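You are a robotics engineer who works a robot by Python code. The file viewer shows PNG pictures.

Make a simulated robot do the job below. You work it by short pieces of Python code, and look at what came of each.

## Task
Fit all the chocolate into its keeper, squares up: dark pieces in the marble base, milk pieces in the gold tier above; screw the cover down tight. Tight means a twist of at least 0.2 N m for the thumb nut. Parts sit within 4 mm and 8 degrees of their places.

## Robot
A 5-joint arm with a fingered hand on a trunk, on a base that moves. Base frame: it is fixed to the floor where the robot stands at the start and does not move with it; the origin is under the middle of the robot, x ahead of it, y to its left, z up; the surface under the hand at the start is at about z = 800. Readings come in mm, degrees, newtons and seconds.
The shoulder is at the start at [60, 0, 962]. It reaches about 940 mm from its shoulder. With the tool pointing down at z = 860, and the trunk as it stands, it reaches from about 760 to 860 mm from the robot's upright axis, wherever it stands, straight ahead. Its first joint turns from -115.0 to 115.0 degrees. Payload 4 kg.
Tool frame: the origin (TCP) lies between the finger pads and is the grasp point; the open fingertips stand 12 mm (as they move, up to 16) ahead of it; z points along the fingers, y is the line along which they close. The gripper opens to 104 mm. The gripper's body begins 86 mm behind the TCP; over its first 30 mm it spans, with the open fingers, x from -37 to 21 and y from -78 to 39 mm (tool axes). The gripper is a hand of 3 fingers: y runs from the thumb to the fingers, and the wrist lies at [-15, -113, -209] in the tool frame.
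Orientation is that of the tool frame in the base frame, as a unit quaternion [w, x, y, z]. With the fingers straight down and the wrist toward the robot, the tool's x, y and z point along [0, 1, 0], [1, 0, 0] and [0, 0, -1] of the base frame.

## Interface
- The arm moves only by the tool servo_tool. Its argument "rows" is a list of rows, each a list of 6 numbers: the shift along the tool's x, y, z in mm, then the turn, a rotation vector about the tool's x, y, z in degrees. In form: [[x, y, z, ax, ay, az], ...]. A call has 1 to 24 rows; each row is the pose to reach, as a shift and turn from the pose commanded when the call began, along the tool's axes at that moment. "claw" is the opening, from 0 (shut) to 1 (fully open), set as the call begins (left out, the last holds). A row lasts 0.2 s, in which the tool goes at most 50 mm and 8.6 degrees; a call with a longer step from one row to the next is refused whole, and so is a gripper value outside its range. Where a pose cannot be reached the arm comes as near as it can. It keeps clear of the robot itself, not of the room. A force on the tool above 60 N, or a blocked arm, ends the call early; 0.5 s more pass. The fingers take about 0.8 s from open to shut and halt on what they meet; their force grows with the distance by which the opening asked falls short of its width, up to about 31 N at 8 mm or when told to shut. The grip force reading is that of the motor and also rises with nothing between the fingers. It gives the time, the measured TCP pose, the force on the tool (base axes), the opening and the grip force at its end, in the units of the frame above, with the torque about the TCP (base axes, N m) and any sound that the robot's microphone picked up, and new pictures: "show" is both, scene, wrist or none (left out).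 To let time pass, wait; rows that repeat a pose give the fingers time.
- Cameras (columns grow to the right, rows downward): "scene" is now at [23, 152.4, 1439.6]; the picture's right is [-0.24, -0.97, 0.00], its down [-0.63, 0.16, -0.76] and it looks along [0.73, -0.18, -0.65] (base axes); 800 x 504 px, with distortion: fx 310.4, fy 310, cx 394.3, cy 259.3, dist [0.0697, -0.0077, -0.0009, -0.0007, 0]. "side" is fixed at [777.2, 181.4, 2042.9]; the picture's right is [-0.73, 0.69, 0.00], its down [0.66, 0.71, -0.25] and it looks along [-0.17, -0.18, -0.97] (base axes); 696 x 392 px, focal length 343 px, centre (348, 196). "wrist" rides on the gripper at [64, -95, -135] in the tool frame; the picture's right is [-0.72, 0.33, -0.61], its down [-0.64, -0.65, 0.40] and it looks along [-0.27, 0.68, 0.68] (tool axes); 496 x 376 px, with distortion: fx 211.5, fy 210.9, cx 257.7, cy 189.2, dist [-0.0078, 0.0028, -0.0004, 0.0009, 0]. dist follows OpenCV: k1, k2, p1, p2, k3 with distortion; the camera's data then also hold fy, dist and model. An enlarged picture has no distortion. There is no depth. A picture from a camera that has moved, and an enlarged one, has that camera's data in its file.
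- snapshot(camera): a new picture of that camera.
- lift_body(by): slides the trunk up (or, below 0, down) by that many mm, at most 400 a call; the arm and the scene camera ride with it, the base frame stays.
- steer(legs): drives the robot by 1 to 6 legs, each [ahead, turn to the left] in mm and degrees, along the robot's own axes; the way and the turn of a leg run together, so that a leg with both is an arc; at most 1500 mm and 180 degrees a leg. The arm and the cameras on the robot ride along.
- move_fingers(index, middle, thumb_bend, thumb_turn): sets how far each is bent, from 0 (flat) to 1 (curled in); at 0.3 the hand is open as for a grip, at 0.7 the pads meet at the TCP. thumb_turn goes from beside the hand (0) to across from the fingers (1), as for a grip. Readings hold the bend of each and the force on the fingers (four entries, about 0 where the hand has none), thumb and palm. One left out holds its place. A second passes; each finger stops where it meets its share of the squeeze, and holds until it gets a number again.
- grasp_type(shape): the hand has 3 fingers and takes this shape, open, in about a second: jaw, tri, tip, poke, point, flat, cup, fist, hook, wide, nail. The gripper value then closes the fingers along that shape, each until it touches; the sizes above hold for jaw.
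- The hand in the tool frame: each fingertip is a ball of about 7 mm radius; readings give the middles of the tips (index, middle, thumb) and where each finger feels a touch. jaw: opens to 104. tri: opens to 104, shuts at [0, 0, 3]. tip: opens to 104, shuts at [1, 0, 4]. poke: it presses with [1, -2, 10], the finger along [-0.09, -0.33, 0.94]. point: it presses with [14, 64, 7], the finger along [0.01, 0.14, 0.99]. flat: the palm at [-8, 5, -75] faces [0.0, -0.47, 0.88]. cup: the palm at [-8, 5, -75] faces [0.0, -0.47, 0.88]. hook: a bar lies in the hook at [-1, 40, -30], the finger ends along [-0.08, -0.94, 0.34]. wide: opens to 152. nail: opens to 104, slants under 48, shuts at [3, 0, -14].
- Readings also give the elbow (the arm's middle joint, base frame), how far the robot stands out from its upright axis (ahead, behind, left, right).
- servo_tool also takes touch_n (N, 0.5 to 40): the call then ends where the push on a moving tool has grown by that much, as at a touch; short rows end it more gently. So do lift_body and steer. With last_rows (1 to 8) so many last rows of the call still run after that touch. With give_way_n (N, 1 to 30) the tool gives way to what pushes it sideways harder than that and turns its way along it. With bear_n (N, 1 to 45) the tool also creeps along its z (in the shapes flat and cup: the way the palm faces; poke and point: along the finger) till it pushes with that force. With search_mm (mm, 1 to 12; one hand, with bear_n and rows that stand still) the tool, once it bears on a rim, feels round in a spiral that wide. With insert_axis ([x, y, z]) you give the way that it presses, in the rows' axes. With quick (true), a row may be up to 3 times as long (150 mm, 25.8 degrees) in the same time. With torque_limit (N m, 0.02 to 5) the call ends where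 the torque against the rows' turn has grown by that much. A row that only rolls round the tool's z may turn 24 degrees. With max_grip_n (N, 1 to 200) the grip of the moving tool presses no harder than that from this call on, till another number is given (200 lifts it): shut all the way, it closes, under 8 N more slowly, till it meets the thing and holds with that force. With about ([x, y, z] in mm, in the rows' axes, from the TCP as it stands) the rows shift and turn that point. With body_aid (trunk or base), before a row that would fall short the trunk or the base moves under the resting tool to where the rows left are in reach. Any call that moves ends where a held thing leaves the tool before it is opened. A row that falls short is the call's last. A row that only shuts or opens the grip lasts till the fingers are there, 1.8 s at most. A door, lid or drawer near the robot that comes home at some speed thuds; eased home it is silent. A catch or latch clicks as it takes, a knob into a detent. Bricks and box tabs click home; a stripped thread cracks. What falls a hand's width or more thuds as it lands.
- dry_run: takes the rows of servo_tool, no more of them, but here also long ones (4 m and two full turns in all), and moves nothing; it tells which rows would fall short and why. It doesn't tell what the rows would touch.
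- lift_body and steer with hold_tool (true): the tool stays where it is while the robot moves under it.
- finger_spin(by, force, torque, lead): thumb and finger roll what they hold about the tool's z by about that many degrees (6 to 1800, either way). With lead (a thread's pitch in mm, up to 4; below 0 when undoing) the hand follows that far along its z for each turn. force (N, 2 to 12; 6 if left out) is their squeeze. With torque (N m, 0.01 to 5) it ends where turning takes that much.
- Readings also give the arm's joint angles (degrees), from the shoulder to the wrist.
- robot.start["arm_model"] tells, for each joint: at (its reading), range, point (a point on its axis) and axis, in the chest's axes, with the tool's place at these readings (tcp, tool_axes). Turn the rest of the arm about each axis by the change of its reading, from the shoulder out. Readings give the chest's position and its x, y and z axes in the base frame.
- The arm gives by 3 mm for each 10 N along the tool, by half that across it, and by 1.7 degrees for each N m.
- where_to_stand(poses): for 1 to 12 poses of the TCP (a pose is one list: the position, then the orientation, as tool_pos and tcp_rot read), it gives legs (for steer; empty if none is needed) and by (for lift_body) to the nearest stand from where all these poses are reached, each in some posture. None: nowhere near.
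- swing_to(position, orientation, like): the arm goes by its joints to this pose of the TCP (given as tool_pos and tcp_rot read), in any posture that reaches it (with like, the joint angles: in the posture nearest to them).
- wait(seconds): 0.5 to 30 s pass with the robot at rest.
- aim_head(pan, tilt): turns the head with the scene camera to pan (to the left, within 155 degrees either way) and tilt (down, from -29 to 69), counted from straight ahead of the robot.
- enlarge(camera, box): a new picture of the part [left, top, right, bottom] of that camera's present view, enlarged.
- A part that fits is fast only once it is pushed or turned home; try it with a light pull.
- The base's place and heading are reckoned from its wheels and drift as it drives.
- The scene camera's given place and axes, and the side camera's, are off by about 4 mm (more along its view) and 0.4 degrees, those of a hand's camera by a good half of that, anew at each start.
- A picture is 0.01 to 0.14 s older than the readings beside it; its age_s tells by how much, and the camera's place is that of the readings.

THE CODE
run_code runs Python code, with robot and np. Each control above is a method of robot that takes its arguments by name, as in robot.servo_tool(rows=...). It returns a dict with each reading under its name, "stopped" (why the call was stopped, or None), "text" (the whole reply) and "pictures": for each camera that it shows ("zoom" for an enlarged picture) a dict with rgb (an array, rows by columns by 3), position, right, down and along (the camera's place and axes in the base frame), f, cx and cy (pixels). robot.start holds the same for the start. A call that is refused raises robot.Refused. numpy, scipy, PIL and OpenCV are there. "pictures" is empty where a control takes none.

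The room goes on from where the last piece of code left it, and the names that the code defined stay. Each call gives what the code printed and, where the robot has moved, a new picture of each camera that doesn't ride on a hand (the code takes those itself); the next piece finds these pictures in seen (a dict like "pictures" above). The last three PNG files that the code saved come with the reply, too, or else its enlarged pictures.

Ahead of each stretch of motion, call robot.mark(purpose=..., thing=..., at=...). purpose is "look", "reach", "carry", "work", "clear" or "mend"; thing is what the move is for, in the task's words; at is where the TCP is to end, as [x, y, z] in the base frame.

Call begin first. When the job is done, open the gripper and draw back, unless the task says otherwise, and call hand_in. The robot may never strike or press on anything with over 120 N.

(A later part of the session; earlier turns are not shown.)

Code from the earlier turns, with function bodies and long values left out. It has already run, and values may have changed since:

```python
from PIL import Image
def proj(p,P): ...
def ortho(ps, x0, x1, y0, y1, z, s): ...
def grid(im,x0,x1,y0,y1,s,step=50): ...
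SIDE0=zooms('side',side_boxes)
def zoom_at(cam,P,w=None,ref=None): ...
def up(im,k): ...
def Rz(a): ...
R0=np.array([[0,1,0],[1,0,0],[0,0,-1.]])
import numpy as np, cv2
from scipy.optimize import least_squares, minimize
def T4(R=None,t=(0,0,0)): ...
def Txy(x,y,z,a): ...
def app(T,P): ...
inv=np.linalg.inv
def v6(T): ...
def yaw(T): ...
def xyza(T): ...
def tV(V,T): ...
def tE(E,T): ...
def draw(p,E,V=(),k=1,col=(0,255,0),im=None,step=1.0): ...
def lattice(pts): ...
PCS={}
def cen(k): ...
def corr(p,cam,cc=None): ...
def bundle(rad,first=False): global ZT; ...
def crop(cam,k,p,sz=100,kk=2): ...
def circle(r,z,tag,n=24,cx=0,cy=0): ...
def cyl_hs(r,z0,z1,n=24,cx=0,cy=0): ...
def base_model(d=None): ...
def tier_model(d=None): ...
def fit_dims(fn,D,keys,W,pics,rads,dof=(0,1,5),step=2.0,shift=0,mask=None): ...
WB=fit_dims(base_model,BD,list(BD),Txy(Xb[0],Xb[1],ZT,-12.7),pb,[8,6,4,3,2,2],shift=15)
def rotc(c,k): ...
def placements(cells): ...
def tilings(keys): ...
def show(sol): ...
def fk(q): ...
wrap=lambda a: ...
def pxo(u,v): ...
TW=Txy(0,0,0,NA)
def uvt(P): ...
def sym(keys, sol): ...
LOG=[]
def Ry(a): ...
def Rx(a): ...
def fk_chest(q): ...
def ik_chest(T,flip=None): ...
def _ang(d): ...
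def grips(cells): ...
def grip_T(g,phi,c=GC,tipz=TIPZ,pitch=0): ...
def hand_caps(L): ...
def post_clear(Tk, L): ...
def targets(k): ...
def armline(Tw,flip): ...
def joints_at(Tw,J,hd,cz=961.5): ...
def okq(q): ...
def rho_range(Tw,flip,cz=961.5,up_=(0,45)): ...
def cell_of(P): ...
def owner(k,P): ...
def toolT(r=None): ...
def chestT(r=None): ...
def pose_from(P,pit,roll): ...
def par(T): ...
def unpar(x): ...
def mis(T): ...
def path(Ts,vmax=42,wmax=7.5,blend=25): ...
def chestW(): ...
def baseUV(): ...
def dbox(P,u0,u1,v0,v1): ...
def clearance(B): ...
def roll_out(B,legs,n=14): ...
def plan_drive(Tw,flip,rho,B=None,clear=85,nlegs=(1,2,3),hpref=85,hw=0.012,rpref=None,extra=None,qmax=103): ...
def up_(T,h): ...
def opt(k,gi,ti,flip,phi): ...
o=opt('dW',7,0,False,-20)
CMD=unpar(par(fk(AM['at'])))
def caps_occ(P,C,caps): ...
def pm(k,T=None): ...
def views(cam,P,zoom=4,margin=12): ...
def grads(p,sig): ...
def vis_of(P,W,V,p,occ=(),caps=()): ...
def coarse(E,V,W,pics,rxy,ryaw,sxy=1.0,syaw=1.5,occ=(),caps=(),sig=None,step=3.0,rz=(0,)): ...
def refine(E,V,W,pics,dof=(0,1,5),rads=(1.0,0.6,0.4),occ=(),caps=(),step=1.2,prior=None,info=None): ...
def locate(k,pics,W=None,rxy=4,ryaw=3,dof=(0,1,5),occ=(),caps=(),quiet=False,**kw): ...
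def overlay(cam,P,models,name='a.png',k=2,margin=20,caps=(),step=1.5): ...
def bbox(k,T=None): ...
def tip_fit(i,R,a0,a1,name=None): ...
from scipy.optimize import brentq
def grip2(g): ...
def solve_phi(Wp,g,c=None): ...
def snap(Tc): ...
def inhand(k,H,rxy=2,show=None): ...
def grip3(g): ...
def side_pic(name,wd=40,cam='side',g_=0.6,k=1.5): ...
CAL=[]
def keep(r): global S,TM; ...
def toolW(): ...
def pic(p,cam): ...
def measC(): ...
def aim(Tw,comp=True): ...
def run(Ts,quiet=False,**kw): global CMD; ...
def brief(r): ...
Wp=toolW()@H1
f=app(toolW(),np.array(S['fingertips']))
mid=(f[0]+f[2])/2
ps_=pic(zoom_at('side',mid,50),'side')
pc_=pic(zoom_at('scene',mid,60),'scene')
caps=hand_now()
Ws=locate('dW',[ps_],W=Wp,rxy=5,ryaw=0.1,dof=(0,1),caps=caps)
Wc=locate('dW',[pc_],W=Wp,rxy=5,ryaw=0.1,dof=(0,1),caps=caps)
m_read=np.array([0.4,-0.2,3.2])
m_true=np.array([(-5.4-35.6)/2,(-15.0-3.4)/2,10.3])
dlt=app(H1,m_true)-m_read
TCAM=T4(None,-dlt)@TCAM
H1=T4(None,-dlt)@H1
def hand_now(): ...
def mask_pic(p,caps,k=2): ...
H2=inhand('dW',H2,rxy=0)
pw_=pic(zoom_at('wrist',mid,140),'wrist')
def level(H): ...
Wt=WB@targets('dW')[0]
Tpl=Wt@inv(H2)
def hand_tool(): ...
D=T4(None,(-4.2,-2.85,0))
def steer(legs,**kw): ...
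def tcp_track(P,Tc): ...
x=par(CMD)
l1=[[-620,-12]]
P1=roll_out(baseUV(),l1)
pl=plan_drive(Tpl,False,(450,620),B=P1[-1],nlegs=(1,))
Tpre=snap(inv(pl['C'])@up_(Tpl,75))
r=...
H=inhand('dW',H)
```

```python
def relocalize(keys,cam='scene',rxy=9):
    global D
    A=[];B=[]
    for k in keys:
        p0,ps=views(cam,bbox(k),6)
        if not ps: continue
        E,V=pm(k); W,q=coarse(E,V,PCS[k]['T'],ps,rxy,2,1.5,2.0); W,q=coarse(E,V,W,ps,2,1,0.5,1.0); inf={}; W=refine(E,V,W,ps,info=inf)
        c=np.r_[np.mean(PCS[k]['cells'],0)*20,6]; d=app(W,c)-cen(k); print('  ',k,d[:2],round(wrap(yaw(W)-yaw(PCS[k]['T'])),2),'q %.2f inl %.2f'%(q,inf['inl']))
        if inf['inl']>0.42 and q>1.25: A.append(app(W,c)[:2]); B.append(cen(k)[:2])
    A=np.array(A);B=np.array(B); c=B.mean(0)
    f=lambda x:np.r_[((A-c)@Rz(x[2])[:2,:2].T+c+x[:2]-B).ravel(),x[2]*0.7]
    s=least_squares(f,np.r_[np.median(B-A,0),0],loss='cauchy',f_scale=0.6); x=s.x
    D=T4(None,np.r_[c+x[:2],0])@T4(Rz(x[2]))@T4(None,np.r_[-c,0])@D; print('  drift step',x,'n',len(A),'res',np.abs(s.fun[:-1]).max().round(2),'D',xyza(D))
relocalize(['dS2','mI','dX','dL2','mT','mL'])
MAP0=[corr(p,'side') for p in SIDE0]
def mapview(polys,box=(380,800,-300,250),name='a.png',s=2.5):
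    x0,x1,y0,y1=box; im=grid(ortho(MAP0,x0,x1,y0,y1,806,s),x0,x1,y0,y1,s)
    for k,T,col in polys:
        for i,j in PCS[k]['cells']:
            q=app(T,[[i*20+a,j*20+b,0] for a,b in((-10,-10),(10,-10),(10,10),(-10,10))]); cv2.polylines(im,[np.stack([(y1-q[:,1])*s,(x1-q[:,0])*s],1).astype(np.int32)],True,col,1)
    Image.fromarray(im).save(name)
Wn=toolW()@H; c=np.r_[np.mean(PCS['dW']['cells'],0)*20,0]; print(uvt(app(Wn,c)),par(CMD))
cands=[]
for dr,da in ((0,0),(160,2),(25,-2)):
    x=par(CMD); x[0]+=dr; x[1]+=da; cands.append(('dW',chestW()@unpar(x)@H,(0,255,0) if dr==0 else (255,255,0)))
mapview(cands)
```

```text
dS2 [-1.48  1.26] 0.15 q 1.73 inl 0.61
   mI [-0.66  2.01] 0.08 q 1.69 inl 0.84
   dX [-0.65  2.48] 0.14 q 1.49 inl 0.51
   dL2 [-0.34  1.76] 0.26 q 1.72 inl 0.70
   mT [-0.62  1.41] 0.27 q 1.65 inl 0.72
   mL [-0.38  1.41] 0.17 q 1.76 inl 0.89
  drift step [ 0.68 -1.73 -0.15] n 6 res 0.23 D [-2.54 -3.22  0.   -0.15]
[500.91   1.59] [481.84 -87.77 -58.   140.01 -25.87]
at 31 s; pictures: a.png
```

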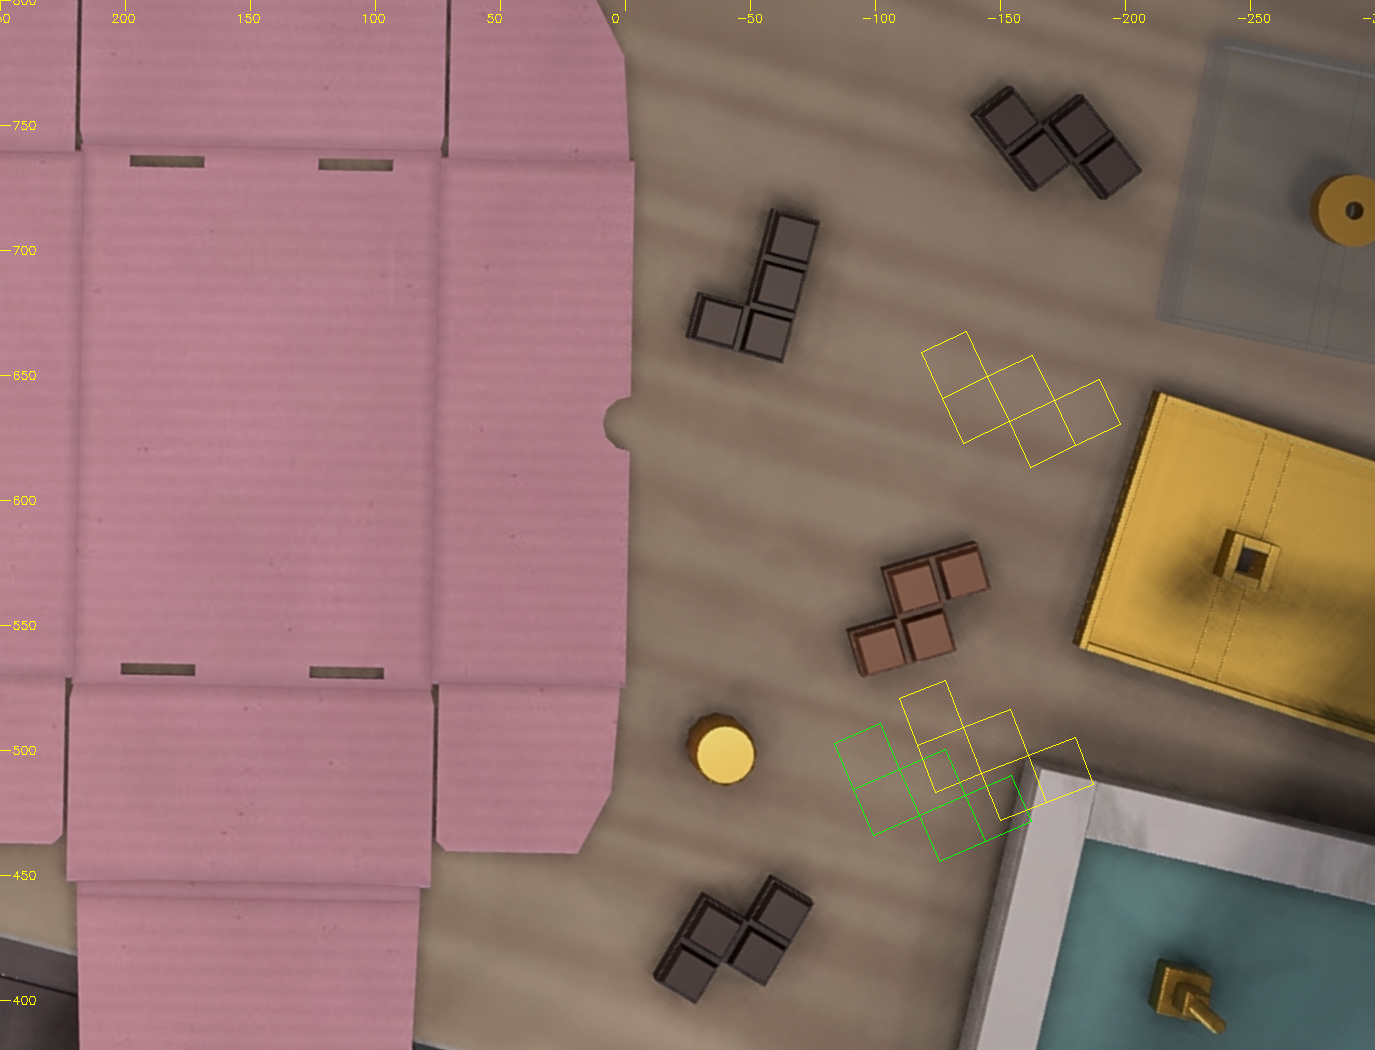

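```python
Tc=inv(chestW())@T4(None,(0,0,0)); x=par(CMD)
def f(y):
    xx=x.copy(); xx[:2]=y; return app(chestW()@unpar(xx)@H,c)[:2]-[610,-66]
x[:2]=least_squares(f,x[:2]).x
x[2]+=800.3-app(toolW()@H,c)[2]; Tdown=unpar(x); print(yaw(chestW()@Tdown@H))
robot.mark(purpose='mend',thing='dark W piece',at=[float(a) for a in (chestW()@Tdown)[:3,3]])
xm=(par(CMD)*0.25+x*0.75); xm[2]=x[2]+38
Ts=path([CMD,unpar(xm),snap(up_(Tdown,12)),snap(up_(Tdown,3))],vmax=45)+[snap(up_(Tdown,1.0)),Tdown]
r=run(Ts)
Hd=inhand('dW',H,rxy=4)
r=run([CMD,CMD],claw=0.36)
caps=hand_now(); Wn=toolW()@Hd; Wn=Txy(*Wn[:2,3],800.1,yaw(Wn)); p0,ps=views('wrist',bbox('dW',Wn),5)
Wn=locate('dW',ps,W=Wn,rxy=4,ryaw=4,dof=(0,1,2,5),caps=caps,rads=(.8,.5,.4,.4)); print(xyza(Wn)); PCS['dW']['T']=Wn
overlay('wrist',bbox('dW',Wn),[(*pm('dW',Wn),(0,255,0))],'a.png',margin=25)
```

```text
32.645922758020326
  t 32.9 stop stopped in row 8: the held thing left the tool; the commanded pose is now the measured one F [0.0, -0.6, 2.4] w 9.2 grip 8.6 ff [0.0, 0.0, 0.0, 0.0, 0.1, 0.0] q [78.1, 26.8, 0.0, 107.3, 0.0, 5.9, -25.7] touch None
   track err (world) [0. 0. 0.] [ 0. -0.  0.]
   dW moved [ 0.61 -0.56 -1.73] rot [1.2  0.85 0.64] q 1.44 inl 0.19 n 314
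   piece up [0.05 0.03 1.  ] z 806.32 tips in piece [-15.07  -8.24  14.42 -25.77  -5.3   15.27] None
  t 34.1 stop None F [-0.08, -0.14, 1.29] w 38.6 grip 0.1 ff [0.1, 0.0, 0.1, 0.0, 0.0, 0.1] q [78.1, 26.8, 0.0, 107.4, 0.0, 5.9, -25.7] touch None
   track err (world) [-0.58  0.3   1.06] [ 0.03 -0.09 -0.05]
   dW moved [-0.55 -6.99 -1.74] rot [ 0.    0.   -4.46] q 1.27 inl 0.19 n 308
[626.02 -48.39 798.36  28.74]
at 34 s; pictures: scene, side, a.png
```

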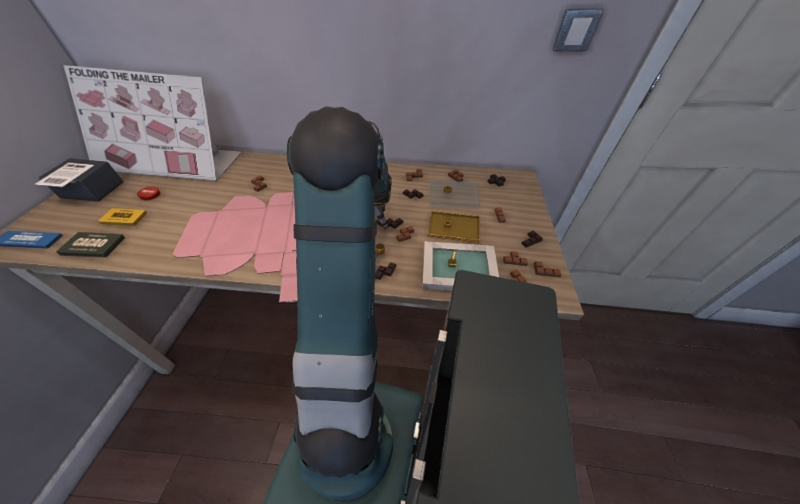

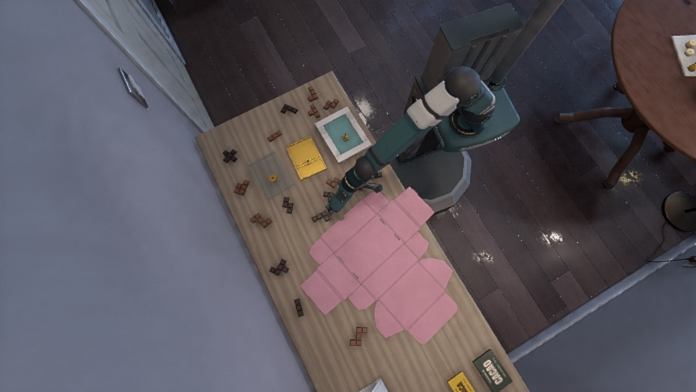

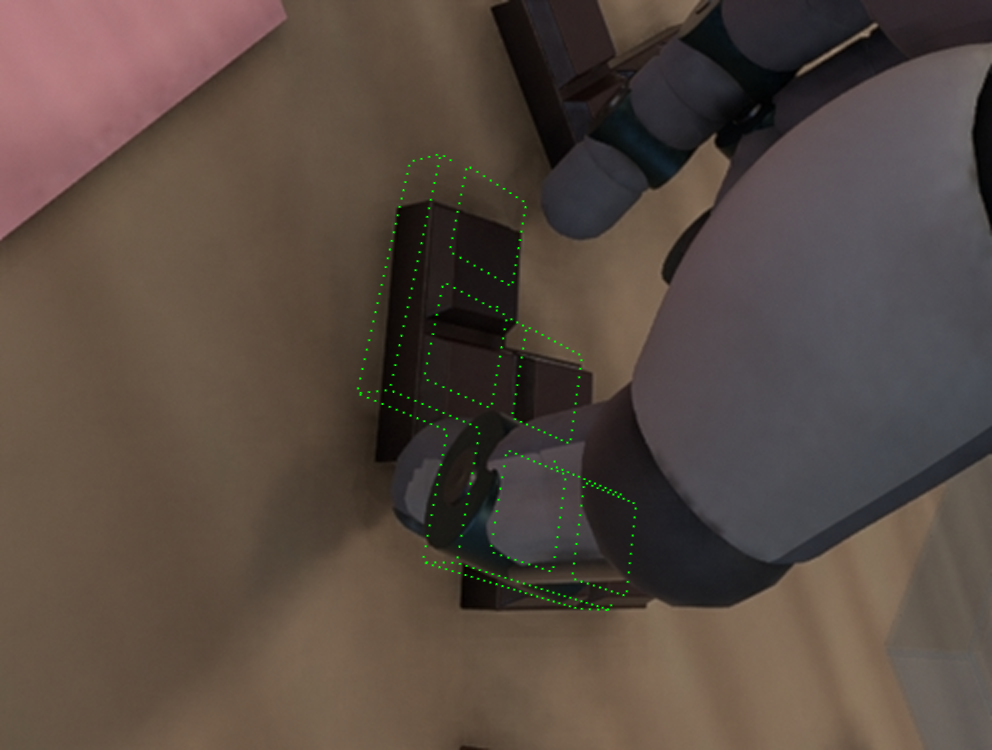

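```python
Wn=Txy(*Wn[:2,3],800.1,yaw(Wn)); p0,ps=views('wrist',bbox('dW',Wn),3,25); p1,ps1=views('scene',bbox('dW',Wn),6)
Wn=locate('dW',ps,W=Wn,rxy=15,ryaw=16,dof=(0,1,5),caps=caps,rads=(.8,.5,.4,.4)); print(xyza(Wn)); PCS['dW']['T']=Wn
overlay('wrist',bbox('dW',Wn),[(*pm('dW',Wn),(0,255,0))],'a.png',margin=25)
side_pic('b.png',70); side_pic('c.png',70,'scene')
print(app(inv(Wn)@toolW(),np.array(S['fingertips'])))
for r_ in LOG: print(r_['time_s'],r_['width'],r_['finger_force'],r_['bend'],r_['fingertips'][0],r_['fingertips'][2],r_['torque'])
```

```text
dW moved [-2.35 -5.25  0.  ] rot [0.   0.   9.84] q 2.01 inl 0.62 n 280
[619.11 -51.74 800.1   38.58]
[[ 13.29 -13.06  19.38]
 [-10.19   6.19  70.79]
 [-32.36  12.46  20.46]]
0.9 103.2 0.1 [0.31, 0.9, 0.3, 0.97] [0.1, 58.4, 3.0] [0.1, -58.8, 1.8] [-0.03, -0.03, -0.01]
2.6 103.9 0.0 [0.3, 0.93, 0.3, 0.97] [0.6, 58.0, 2.3] [0.8, -60.3, 2.2] [0.0, -0.02, -0.02]
6.2 33.5 0.0 [0.56, 0.93, 0.58, 1.0] [-0.2, 24.3, 3.8] [0.3, -24.5, 3.0] [0.01, 0.01, -0.04]
12.6 33.5 0.0 [0.56, 0.93, 0.58, 1.0] [-0.2, 24.3, 3.8] [0.3, -24.5, 3.0] [0.05, -0.01, -0.01]
13.7 33.5 0.1 [0.56, 0.93, 0.58, 1.0] [-0.2, 24.3, 3.8] [0.3, -24.5, 3.0] [0.03, 0.02, -0.01]
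14.9 33.5 0.1 [0.56, 0.93, 0.58, 1.0] [-0.2, 24.3, 3.8] [0.3, -24.5, 3.0] [-0.01, 0.03, 0.0]
16.2 15.4 5.8 [0.64, 0.94, 0.65, 1.0] [1.0, 14.3, 3.8] [-0.4, -14.2, 2.7] [-0.02, -0.02, -0.01]
17.5 0.2 4.4 [0.67, 0.93, 0.7, 1.0] [1.6, 8.2, 6.0] [-0.1, -7.1, 3.0] [-0.03, 0.02, 0.0]
19.5 35.1 0.0 [0.54, 0.93, 0.56, 1.0] [-0.3, 25.5, 5.3] [-0.4, -26.8, 2.6] [-0.02, 0.0, 0.0]
20.7 40.1 0.1 [0.55, 0.93, 0.55, 1.0] [-0.3, 25.7, 4.0] [-0.4, -26.8, 2.6] [-0.01, 0.08, 0.0]
21.6 40.7 0.1 [0.55, 0.93, 0.55, 1.0] [0.5, 27.2, 4.5] [-0.4, -26.8, 2.6] [-0.02, 0.06, 0.0]
23.1 20.7 7.9 [0.63, 0.93, 0.63, 1.0] [0.3, 17.0, 2.5] [-1.3, -16.4, 2.7] [-0.04, 0.03, 0.0]
23.1 20.7 7.9 [0.63, 0.93, 0.63, 1.0] [0.3, 17.0, 2.5] [-1.3, -16.4, 2.7] [-0.04, 0.03, 0.0]
24.2 18.8 4.1 [0.63, 1.0, 0.64, 1.0] [0.9, 15.6, 4.0] [-0.1, -16.1, 2.3] [0.04, -0.02, 0.01]
26.2 18.3 3.7 [0.63, 0.99, 0.64, 1.0] [0.9, 15.6, 4.0] [-0.1, -16.1, 2.3] [0.0, -0.01, -0.01]
26.2 18.3 3.7 [0.63, 0.99, 0.64, 1.0] [0.9, 15.6, 4.0] [-0.1, -16.1, 2.3] [0.0, -0.01, -0.01]
27.7 18.3 4.0 [0.63, 0.99, 0.64, 1.0] [0.9, 15.6, 4.0] [-0.1, -16.1, 2.3] [0.02, -0.02, 0.01]
31.0 16.1 3.1 [0.63, 0.99, 0.64, 1.0] [0.9, 15.0, 3.1] [-2.1, -16.4, 3.1] [0.0, 0.0, 0.02]
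32.9 9.2 8.6 [0.71, 1.0, 0.68, 1.0] [1.8, 5.4, 1.9] [-0.2, -5.5, 0.9] [0.05, -0.01, -0.04]
34.1 38.6 0.1 [0.55, 0.93, 0.56, 1.0] [0.6, 25.8, 4.1] [0.1, -26.5, 3.0] [-0.03, 0.0, -0.01]
at 34 s; pictures: a.png, b.png, c.png
```

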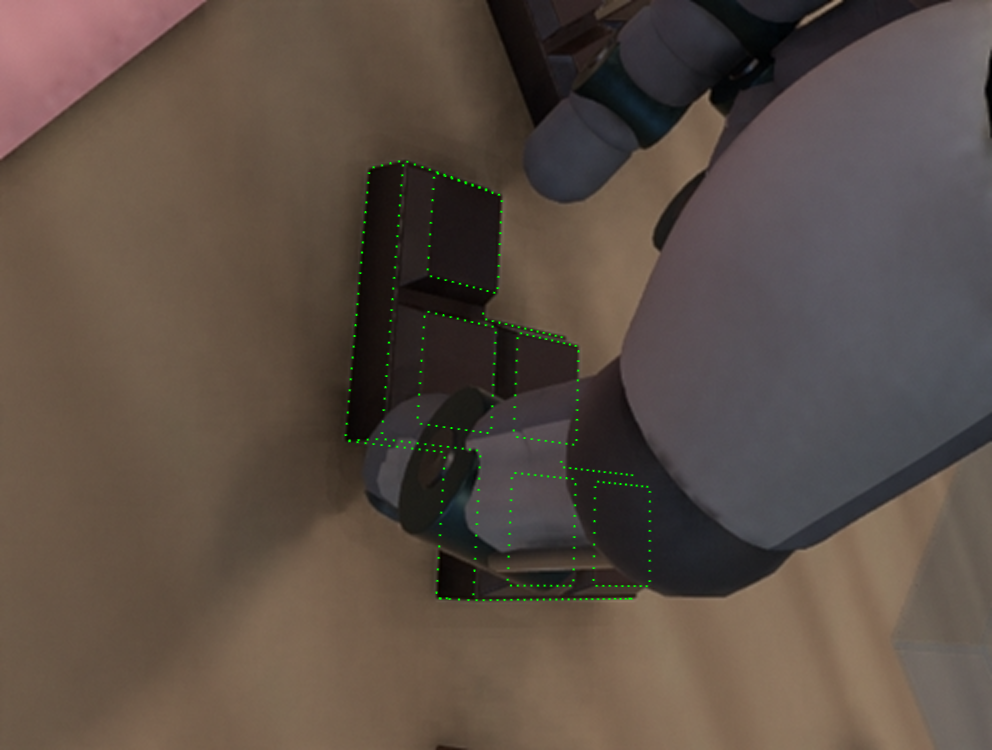

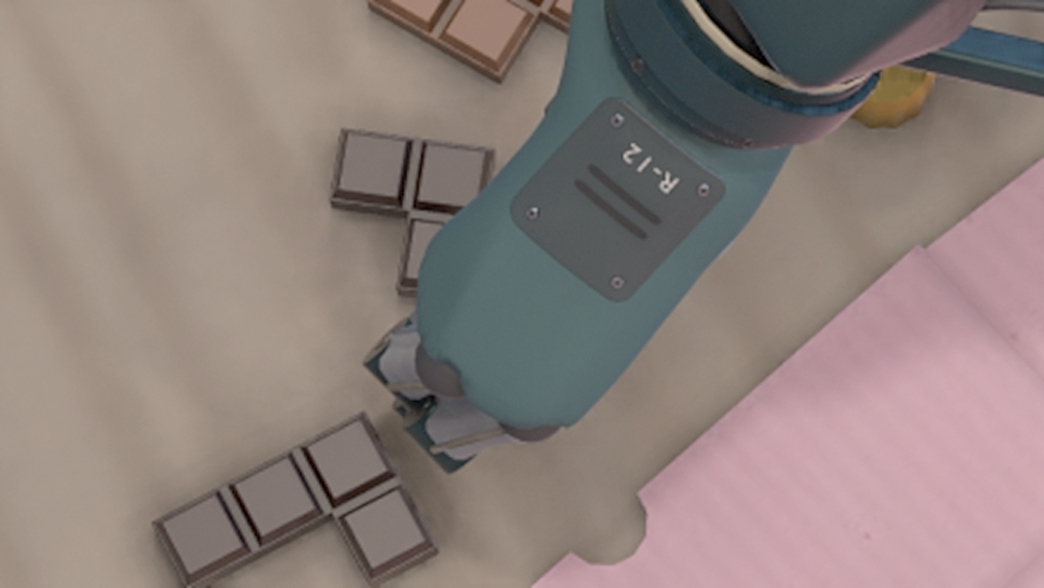

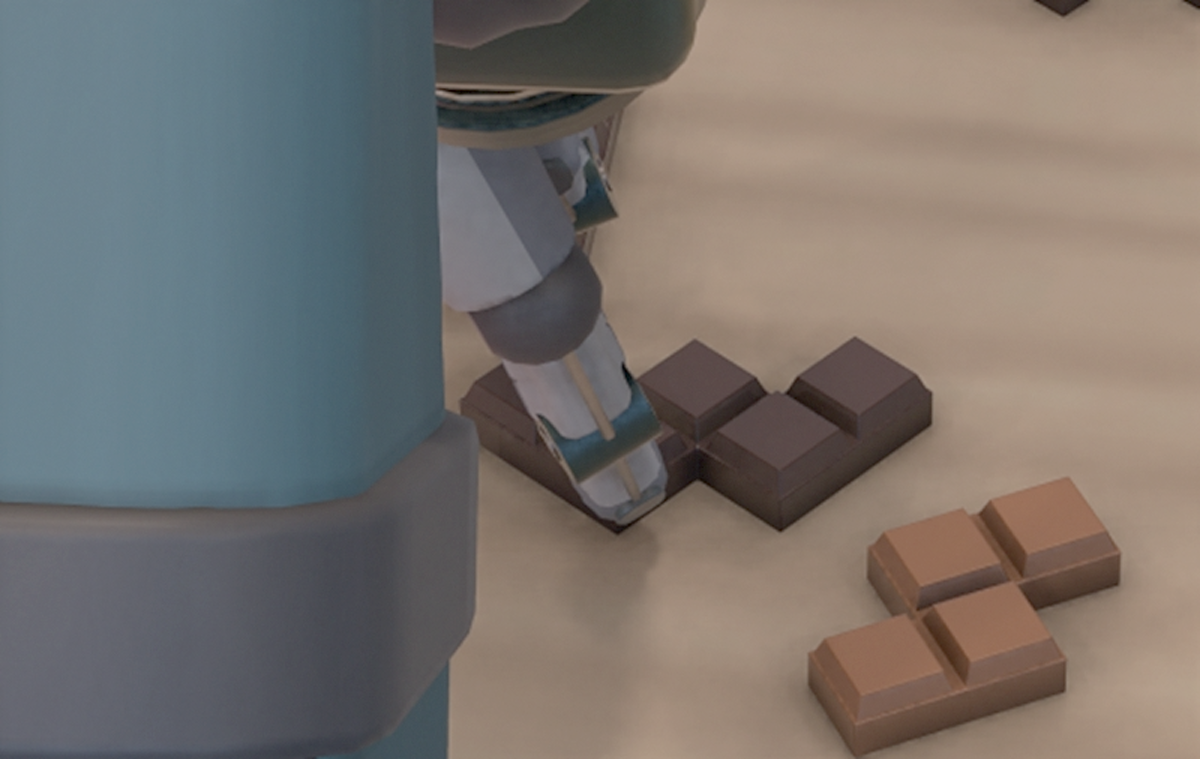

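```python
def grip_T2(g,phi,hz,pitch=0.0):
    d=g['b']-g['a']; R=Rz(np.degrees(np.arctan2(d[1],d[0])))@R0@Rx(pitch)@Ry(phi)
    p=np.r_[(g['a']+g['b'])/2,0]-R@[0.3,0,3.2]; p[2]=hz
    return T4(R,p)
def solve2(Wp,g,hz,pitch):
    Ci=inv(chestW()); ph=brentq(lambda ph:mis(Ci@Wp@grip_T2(g,ph,hz,pitch)),-50,50); return ph,Wp@grip_T2(g,ph,hz,pitch)
def look_piece(k,W,rxy=2,ryaw=2,dof=(0,1,2,5)):
    p0,ps=views('wrist',bbox(k,W),5 if rxy<6 else 3.5,12 if rxy<6 else 20)
    return locate(k,ps,W=W,rxy=rxy,ryaw=ryaw,dof=dof,caps=hand_now(),rads=(.8,.5,.4,.4))
g=grip3(o['g']); ph,Tgoal=solve2(Wn,g,10.3,2.0); print(ph)
robot.mark(purpose='mend',thing='dark W piece',at=[float(a) for a in Tgoal[:3,3]])
r=run(path([CMD,snap(up_(CMD,5)),snap(aim(up_(Tgoal,19)))],vmax=12,blend=6),claw=(g['L']-15.2+13)/103.5)
Wn=look_piece('dW',Wn); ph,Tgoal=solve2(Wn,g,10.3,2.0)
r=run(path([CMD,snap(aim(Tgoal))],vmax=7)); print((inv(Wn)@toolW())[:3,3],(inv(Wn)@Tgoal)[:3,3])
r=run([CMD],claw=0.0,max_grip_n=5); print((inv(Wn)@toolW())[:3,3])
H=inhand('dW',inv(toolW())@Wn,rxy=3,show='a.png')
```

```text
-22.305828882842246
  t 35.4 stop None F [-0.6, 0.4, -0.7] w 35.3 grip 0.0 ff [0.0, 0.1, 0.0, 0.1, 0.1, 0.0] q [78.9, 25.9, 0.0, 107.9, 0.0, 5.8, -35.6] touch None
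   track err (world) [-1.39  0.43  0.75] [ 0.28  0.06 -0.05]
   dW moved [-1.05  0.23 -0.68] rot [0.   0.   0.48] q 2.42 inl 0.70 n 318
  t 36.8 stop None F [0.8, 0.6, 7.0] w 35.7 grip 0.0 ff [6.1, 0.1, 0.0, 0.0, 0.0, 0.0] q [78.8, 27.5, 0.0, 109.2, 0.0, 2.0, -36.2] touch [[2.5, 25.2, 12.6], None, None]
   track err (world) [-0.23  0.67  3.28] [-0.16 -0.05  0.29]
[-19.33  -8.77  13.24] [-20.18  -8.5   10.3 ]
  t 38.5 stop None F [1.72, 1.15, 6.85] w 16.9 grip 4.8 ff [11.0, 0.1, 0.0, 0.0, 4.2, 0.1] q [78.8, 27.5, 0.0, 109.1, 0.0, 1.9, -36.2] touch [[1.5, 17.2, 10.4], None, [0.8, -12.1, 6.2]]
   track err (world) [0.74 1.99 3.44] [-0.26 -0.    0.35]
[-17.69  -8.42  13.33]
   dW moved [ 2.36  1.05 -0.08] rot [ 0.63  0.28 -0.55] q 2.26 inl 0.84 n 307
   piece up [ 0.01 -0.01  1.  ] z 799.34 tips in piece [ -4.93 -16.13   9.29 -35.64  -2.74  10.42] [[1.5, 17.2, 10.4], None, [0.8, -12.1, 6.2]]
at 38 s; pictures: scene, side, a.png
```

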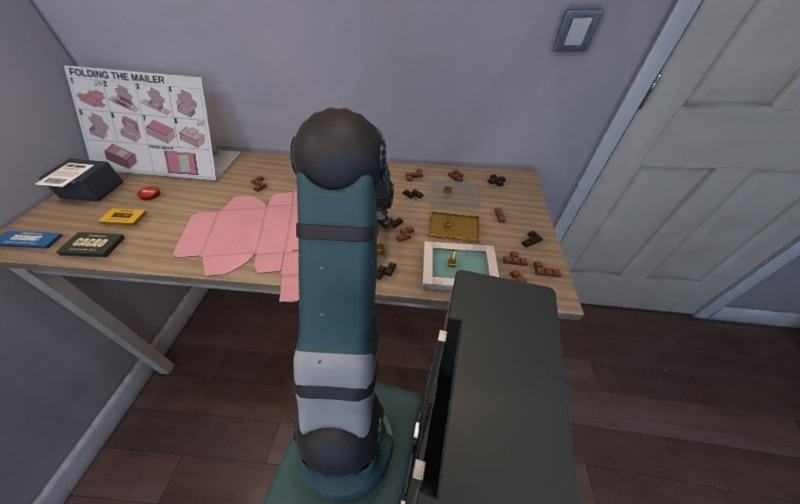

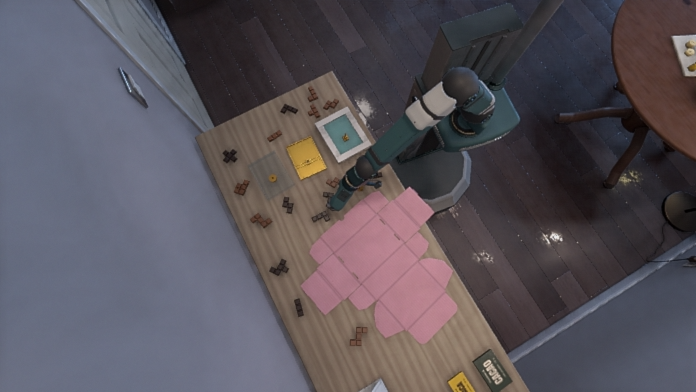

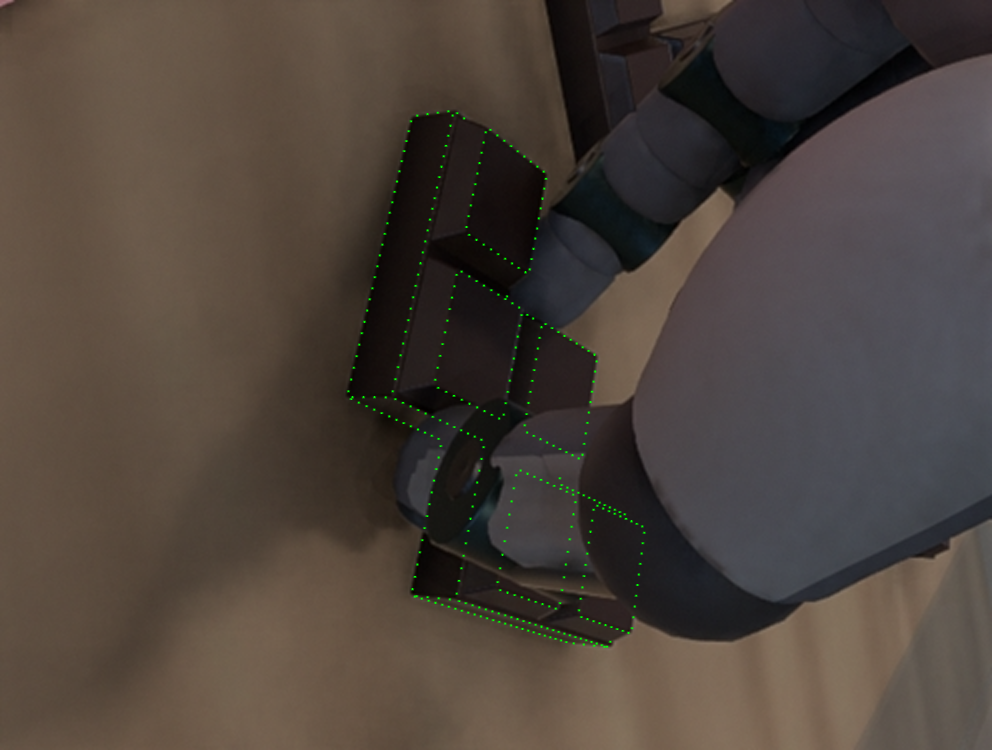

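```python
def state(k,H,n=1):
    caps=hand_now(); W=toolW()@H; p0,ps=views('wrist',bbox(k,W),5)
    W=locate(k,ps,W=W,rxy=2,dof=(0,1,2,3,4,5),caps=caps,rads=(1.0,.6,.4,.4),quiet=True); Hn=inv(toolW())@W
    c=np.r_[np.mean(PCS[k]['cells'],0)*20,7]
    print('   t %.1f com in tool'%S['time_s'],app(Hn,c),'up',W[:3,2].round(3),'yaw %.2f'%yaw(W),'z %.2f'%(app(W,c)[2]-7),'w',S['width'],'F',S['finger_force'],S['finger forces'][0],S['finger forces'][4],S.get('touch'))
    return Hn
H=state('dW',H)
r=run(path([CMD,snap(up_(CMD,9))],vmax=6),claw=0.0,max_grip_n=2,quiet=True); print(r['stopped'])
H=state('dW',H)
for i in range(2):
    keep(robot.wait(seconds=2.5)); H=state('dW',H)
```

```text
t 38.5 com in tool [-5.87 -0.19  9.45] up [ 0.01 -0.01  1.  ] yaw 38.53 z 799.35 w 16.9 F 4.8 11.0 4.2 [[1.5, 17.2, 10.4], None, [0.8, -12.1, 6.2]]
None
   t 39.6 com in tool [-5.49 -1.2   9.98] up [-0.03 -0.    1.  ] yaw 38.29 z 803.65 w 16.9 F 1.8 2.3 2.3 [[-0.5, 11.5, 4.7], None, [0.8, -13.5, 7.4]]
   t 42.1 com in tool [-5.26 -1.42  9.89] up [-0.03 -0.01  1.  ] yaw 37.42 z 803.51 w 17.8 F 1.8 2.2 2.0 [[-0.3, 10.9, 4.7], None, [0.9, -12.9, 6.2]]
   t 44.6 com in tool [-5.25 -1.44  9.86] up [-0.03 -0.01  1.  ] yaw 37.39 z 803.44 w 17.8 F 2.8 2.1 2.1 [[0.1, 12.1, 4.9], None, [1.1, -12.7, 6.3]]
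at 45 s; pictures: scene, side, 367_zoom.png, 371_zoom.png, 372_zoom.png
```

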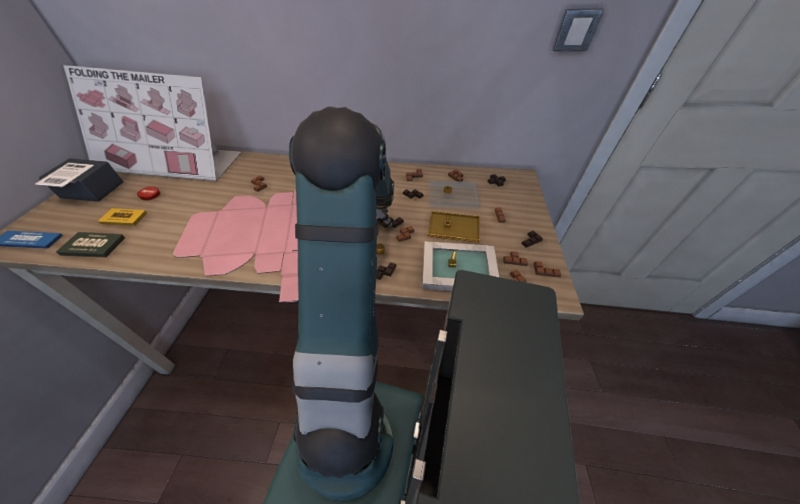

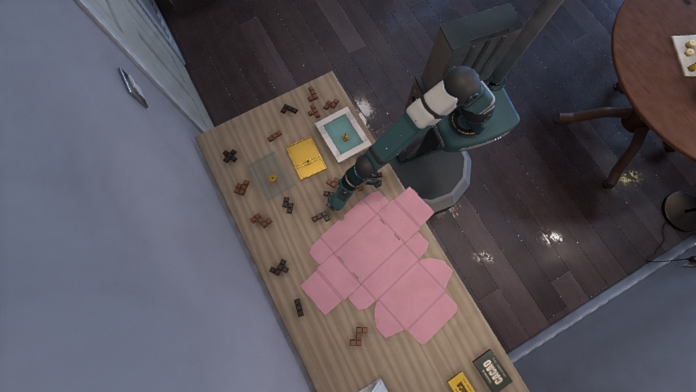

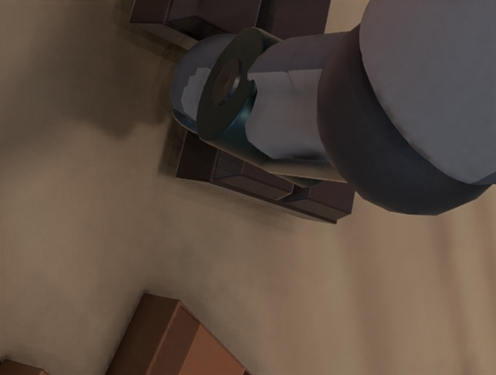

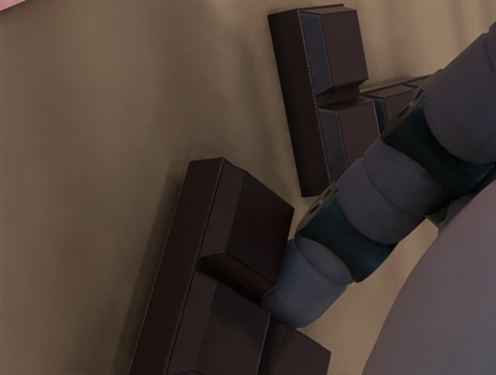

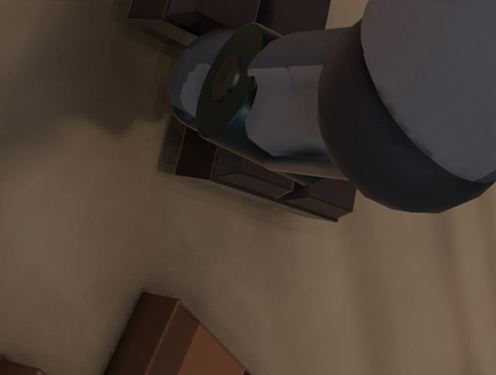

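```python
Tpl=Wt@inv(H); robot.mark(purpose='carry',thing='dark W piece',at=[float(a) for a in Tpl[:3,3]])
pl=plan_drive(Tpl,False,(430,620),nlegs=(1,))
Tpre=snap(inv(pl['C'])@up_(Tpl,64)); print(tcp_track(pl['P'],Tpre)[::3].round(0),par(CMD),par(Tpre))
x=par(CMD); x[2]+=35
r=run(path([CMD,unpar(x),Tpre],vmax=36)); H=state('dW',H)
```

```text
legs [[-555.3, 8.3]] end [ -36. -550.   90.] rho 472 q1 49 az 40.9 clear 110 cost 3.5
[[522. 375. 898.]
 [494. 272. 898.]
 [469. 169. 898.]
 [447.  66. 898.]
 [429. -38. 898.]] [ 590.76  -79.56 -143.26  138.88  -36.3 ] [592.86 -49.57 -63.55 140.67 -37.67]
  t 47.4 stop None F [0.5, 0.7, -0.4] w 17.8 grip 1.7 ff [2.2, 0.0, 0.0, 0.1, 2.0, 0.0] q [48.6, 20.1, 0.0, 103.2, 0.0, 17.4, -37.9] touch [[-0.1, 10.5, 5.2], None, [0.9, -12.0, 5.6]]
   track err (world) [-2.17  1.28  0.64] [ 0.06 -0.07 -0.25]
   t 47.4 com in tool [-5.1  -1.54  9.68] up [-0.  0.  1.] yaw 68.76 z 884.57 w 17.8 F 1.7 2.2 2.0 [[-0.1, 10.5, 5.2], None, [0.9, -12.0, 5.6]]
at 47 s; pictures: scene, side, 377_zoom.png, 378_zoom.png
```

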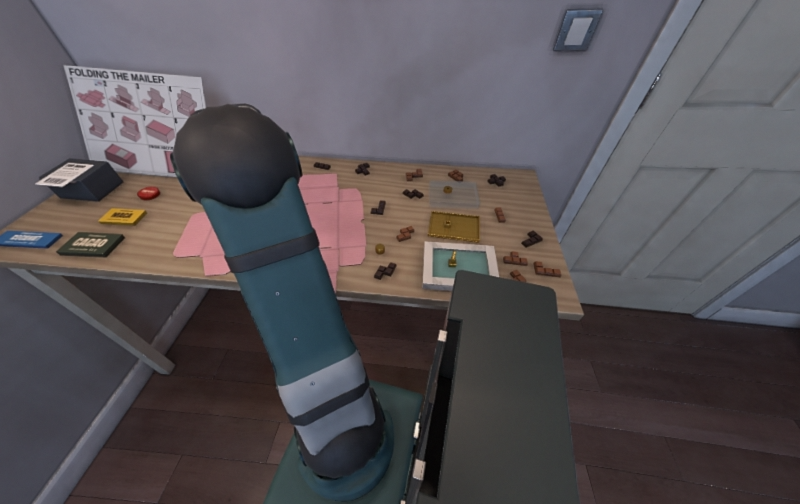

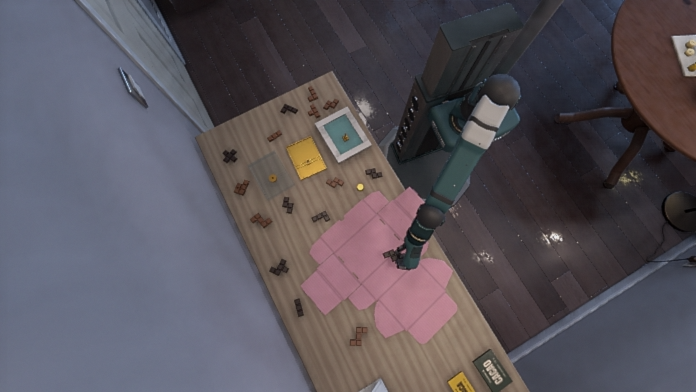

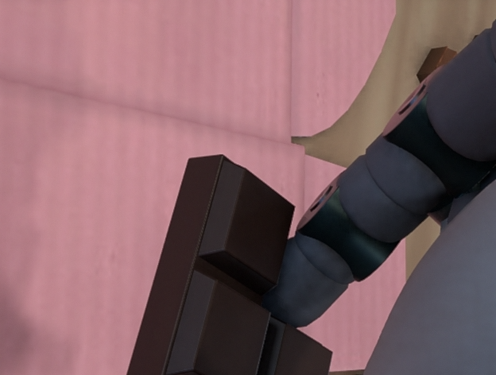

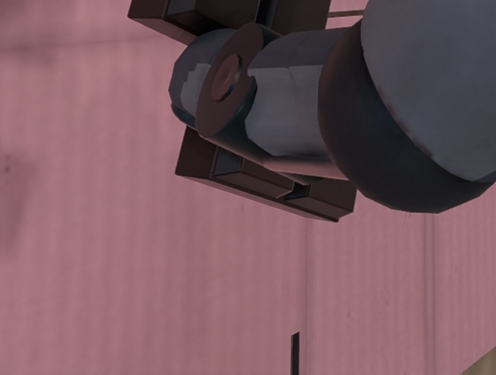

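```python
Tpl=Wt@inv(H); pl=plan_drive(Tpl,False,(430,620),nlegs=(1,))
r=steer(pl['legs']); H=state('dW',H)
KB=np.array([[x,y,z] for x in(-75,0,75) for y in(-115,-70,-20,30,75) for z in (0,26)]+[[0,0,70]],float)
def occ_now(held=None,placed=()):
    V=[]
    if held: V+=pm(held[0],toolW()@held[1])[1]
    for k in placed: V+=pm(k,PCS[k]['T'])[1]
    return V
p0,ps=views('wrist',app(WB,KB),2.5); print(len(ps))
E,V=base_model(); E=[e for e in E if e[2] not in('outb','outv')]; occ=occ_now(('dW',H)); caps=hand_now()
W1,q=coarse(E,V,WB,ps,9,2,1.5,1.0,occ,caps); inf={}
W1=refine(E,V,W1,ps,(0,1,2,5),(2,1,.6,.4),occ,caps,info=inf); print(q,inf,xyza(W1),xyza(WB))
W2=refine(E,V,W1,ps,(0,1,2,3,4,5),(.6,.4),occ,caps,info=inf); print(inf,xyza(W2),W2[:3,2])
overlay('wrist',app(WB,KB),[(tE(E,W1),tV(V,W1),(0,255,0)),(*pm('dW',toolW()@H),(255,255,0))],'a.png',k=3,margin=5)
```

```text
legs [[-559.3, 8.41]] end [ -36. -554.   90.] rho 476 q1 48 az 41.2 clear 110 cost 3.5
  t 50.6 stop None F [-0.3, 0.2, -0.3] w 17.8 grip 1.6 ff [2.3, 0.0, 0.1, 0.1, 2.0, 0.1] q [48.6, 20.1, 0.0, 103.2, 0.0, 17.4, -37.8] touch [[-0.4, 11.0, 5.0], None, [1.4, -13.2, 5.7]]
   base [ -36.06 -555.4    89.62] track [-0.44  3.66  0.44]
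   t 50.6 com in tool [-5.12 -1.52  9.71] up [-0.  0.  1.] yaw 77.09 z 884.55 w 17.8 F 1.6 2.3 2.0 [[-0.4, 11.0, 5.0], None, [1.4, -13.2, 5.7]]
2
2.594815473502982 {'inl': np.float64(0.7725321888412017), 'n': 1165, 'med': 0.04755205704279444} [ 408.77 -213.84  799.08  -12.93] [ 409.44 -215.8   800.71  -13.07]
{'inl': np.float64(0.8135158254918734), 'n': 1169, 'med': 0.035535163748117625} [ 408.69 -213.82  799.1   -12.92] [ 0. -0.  1.]
at 51 s; pictures: scene, side, a.png
```

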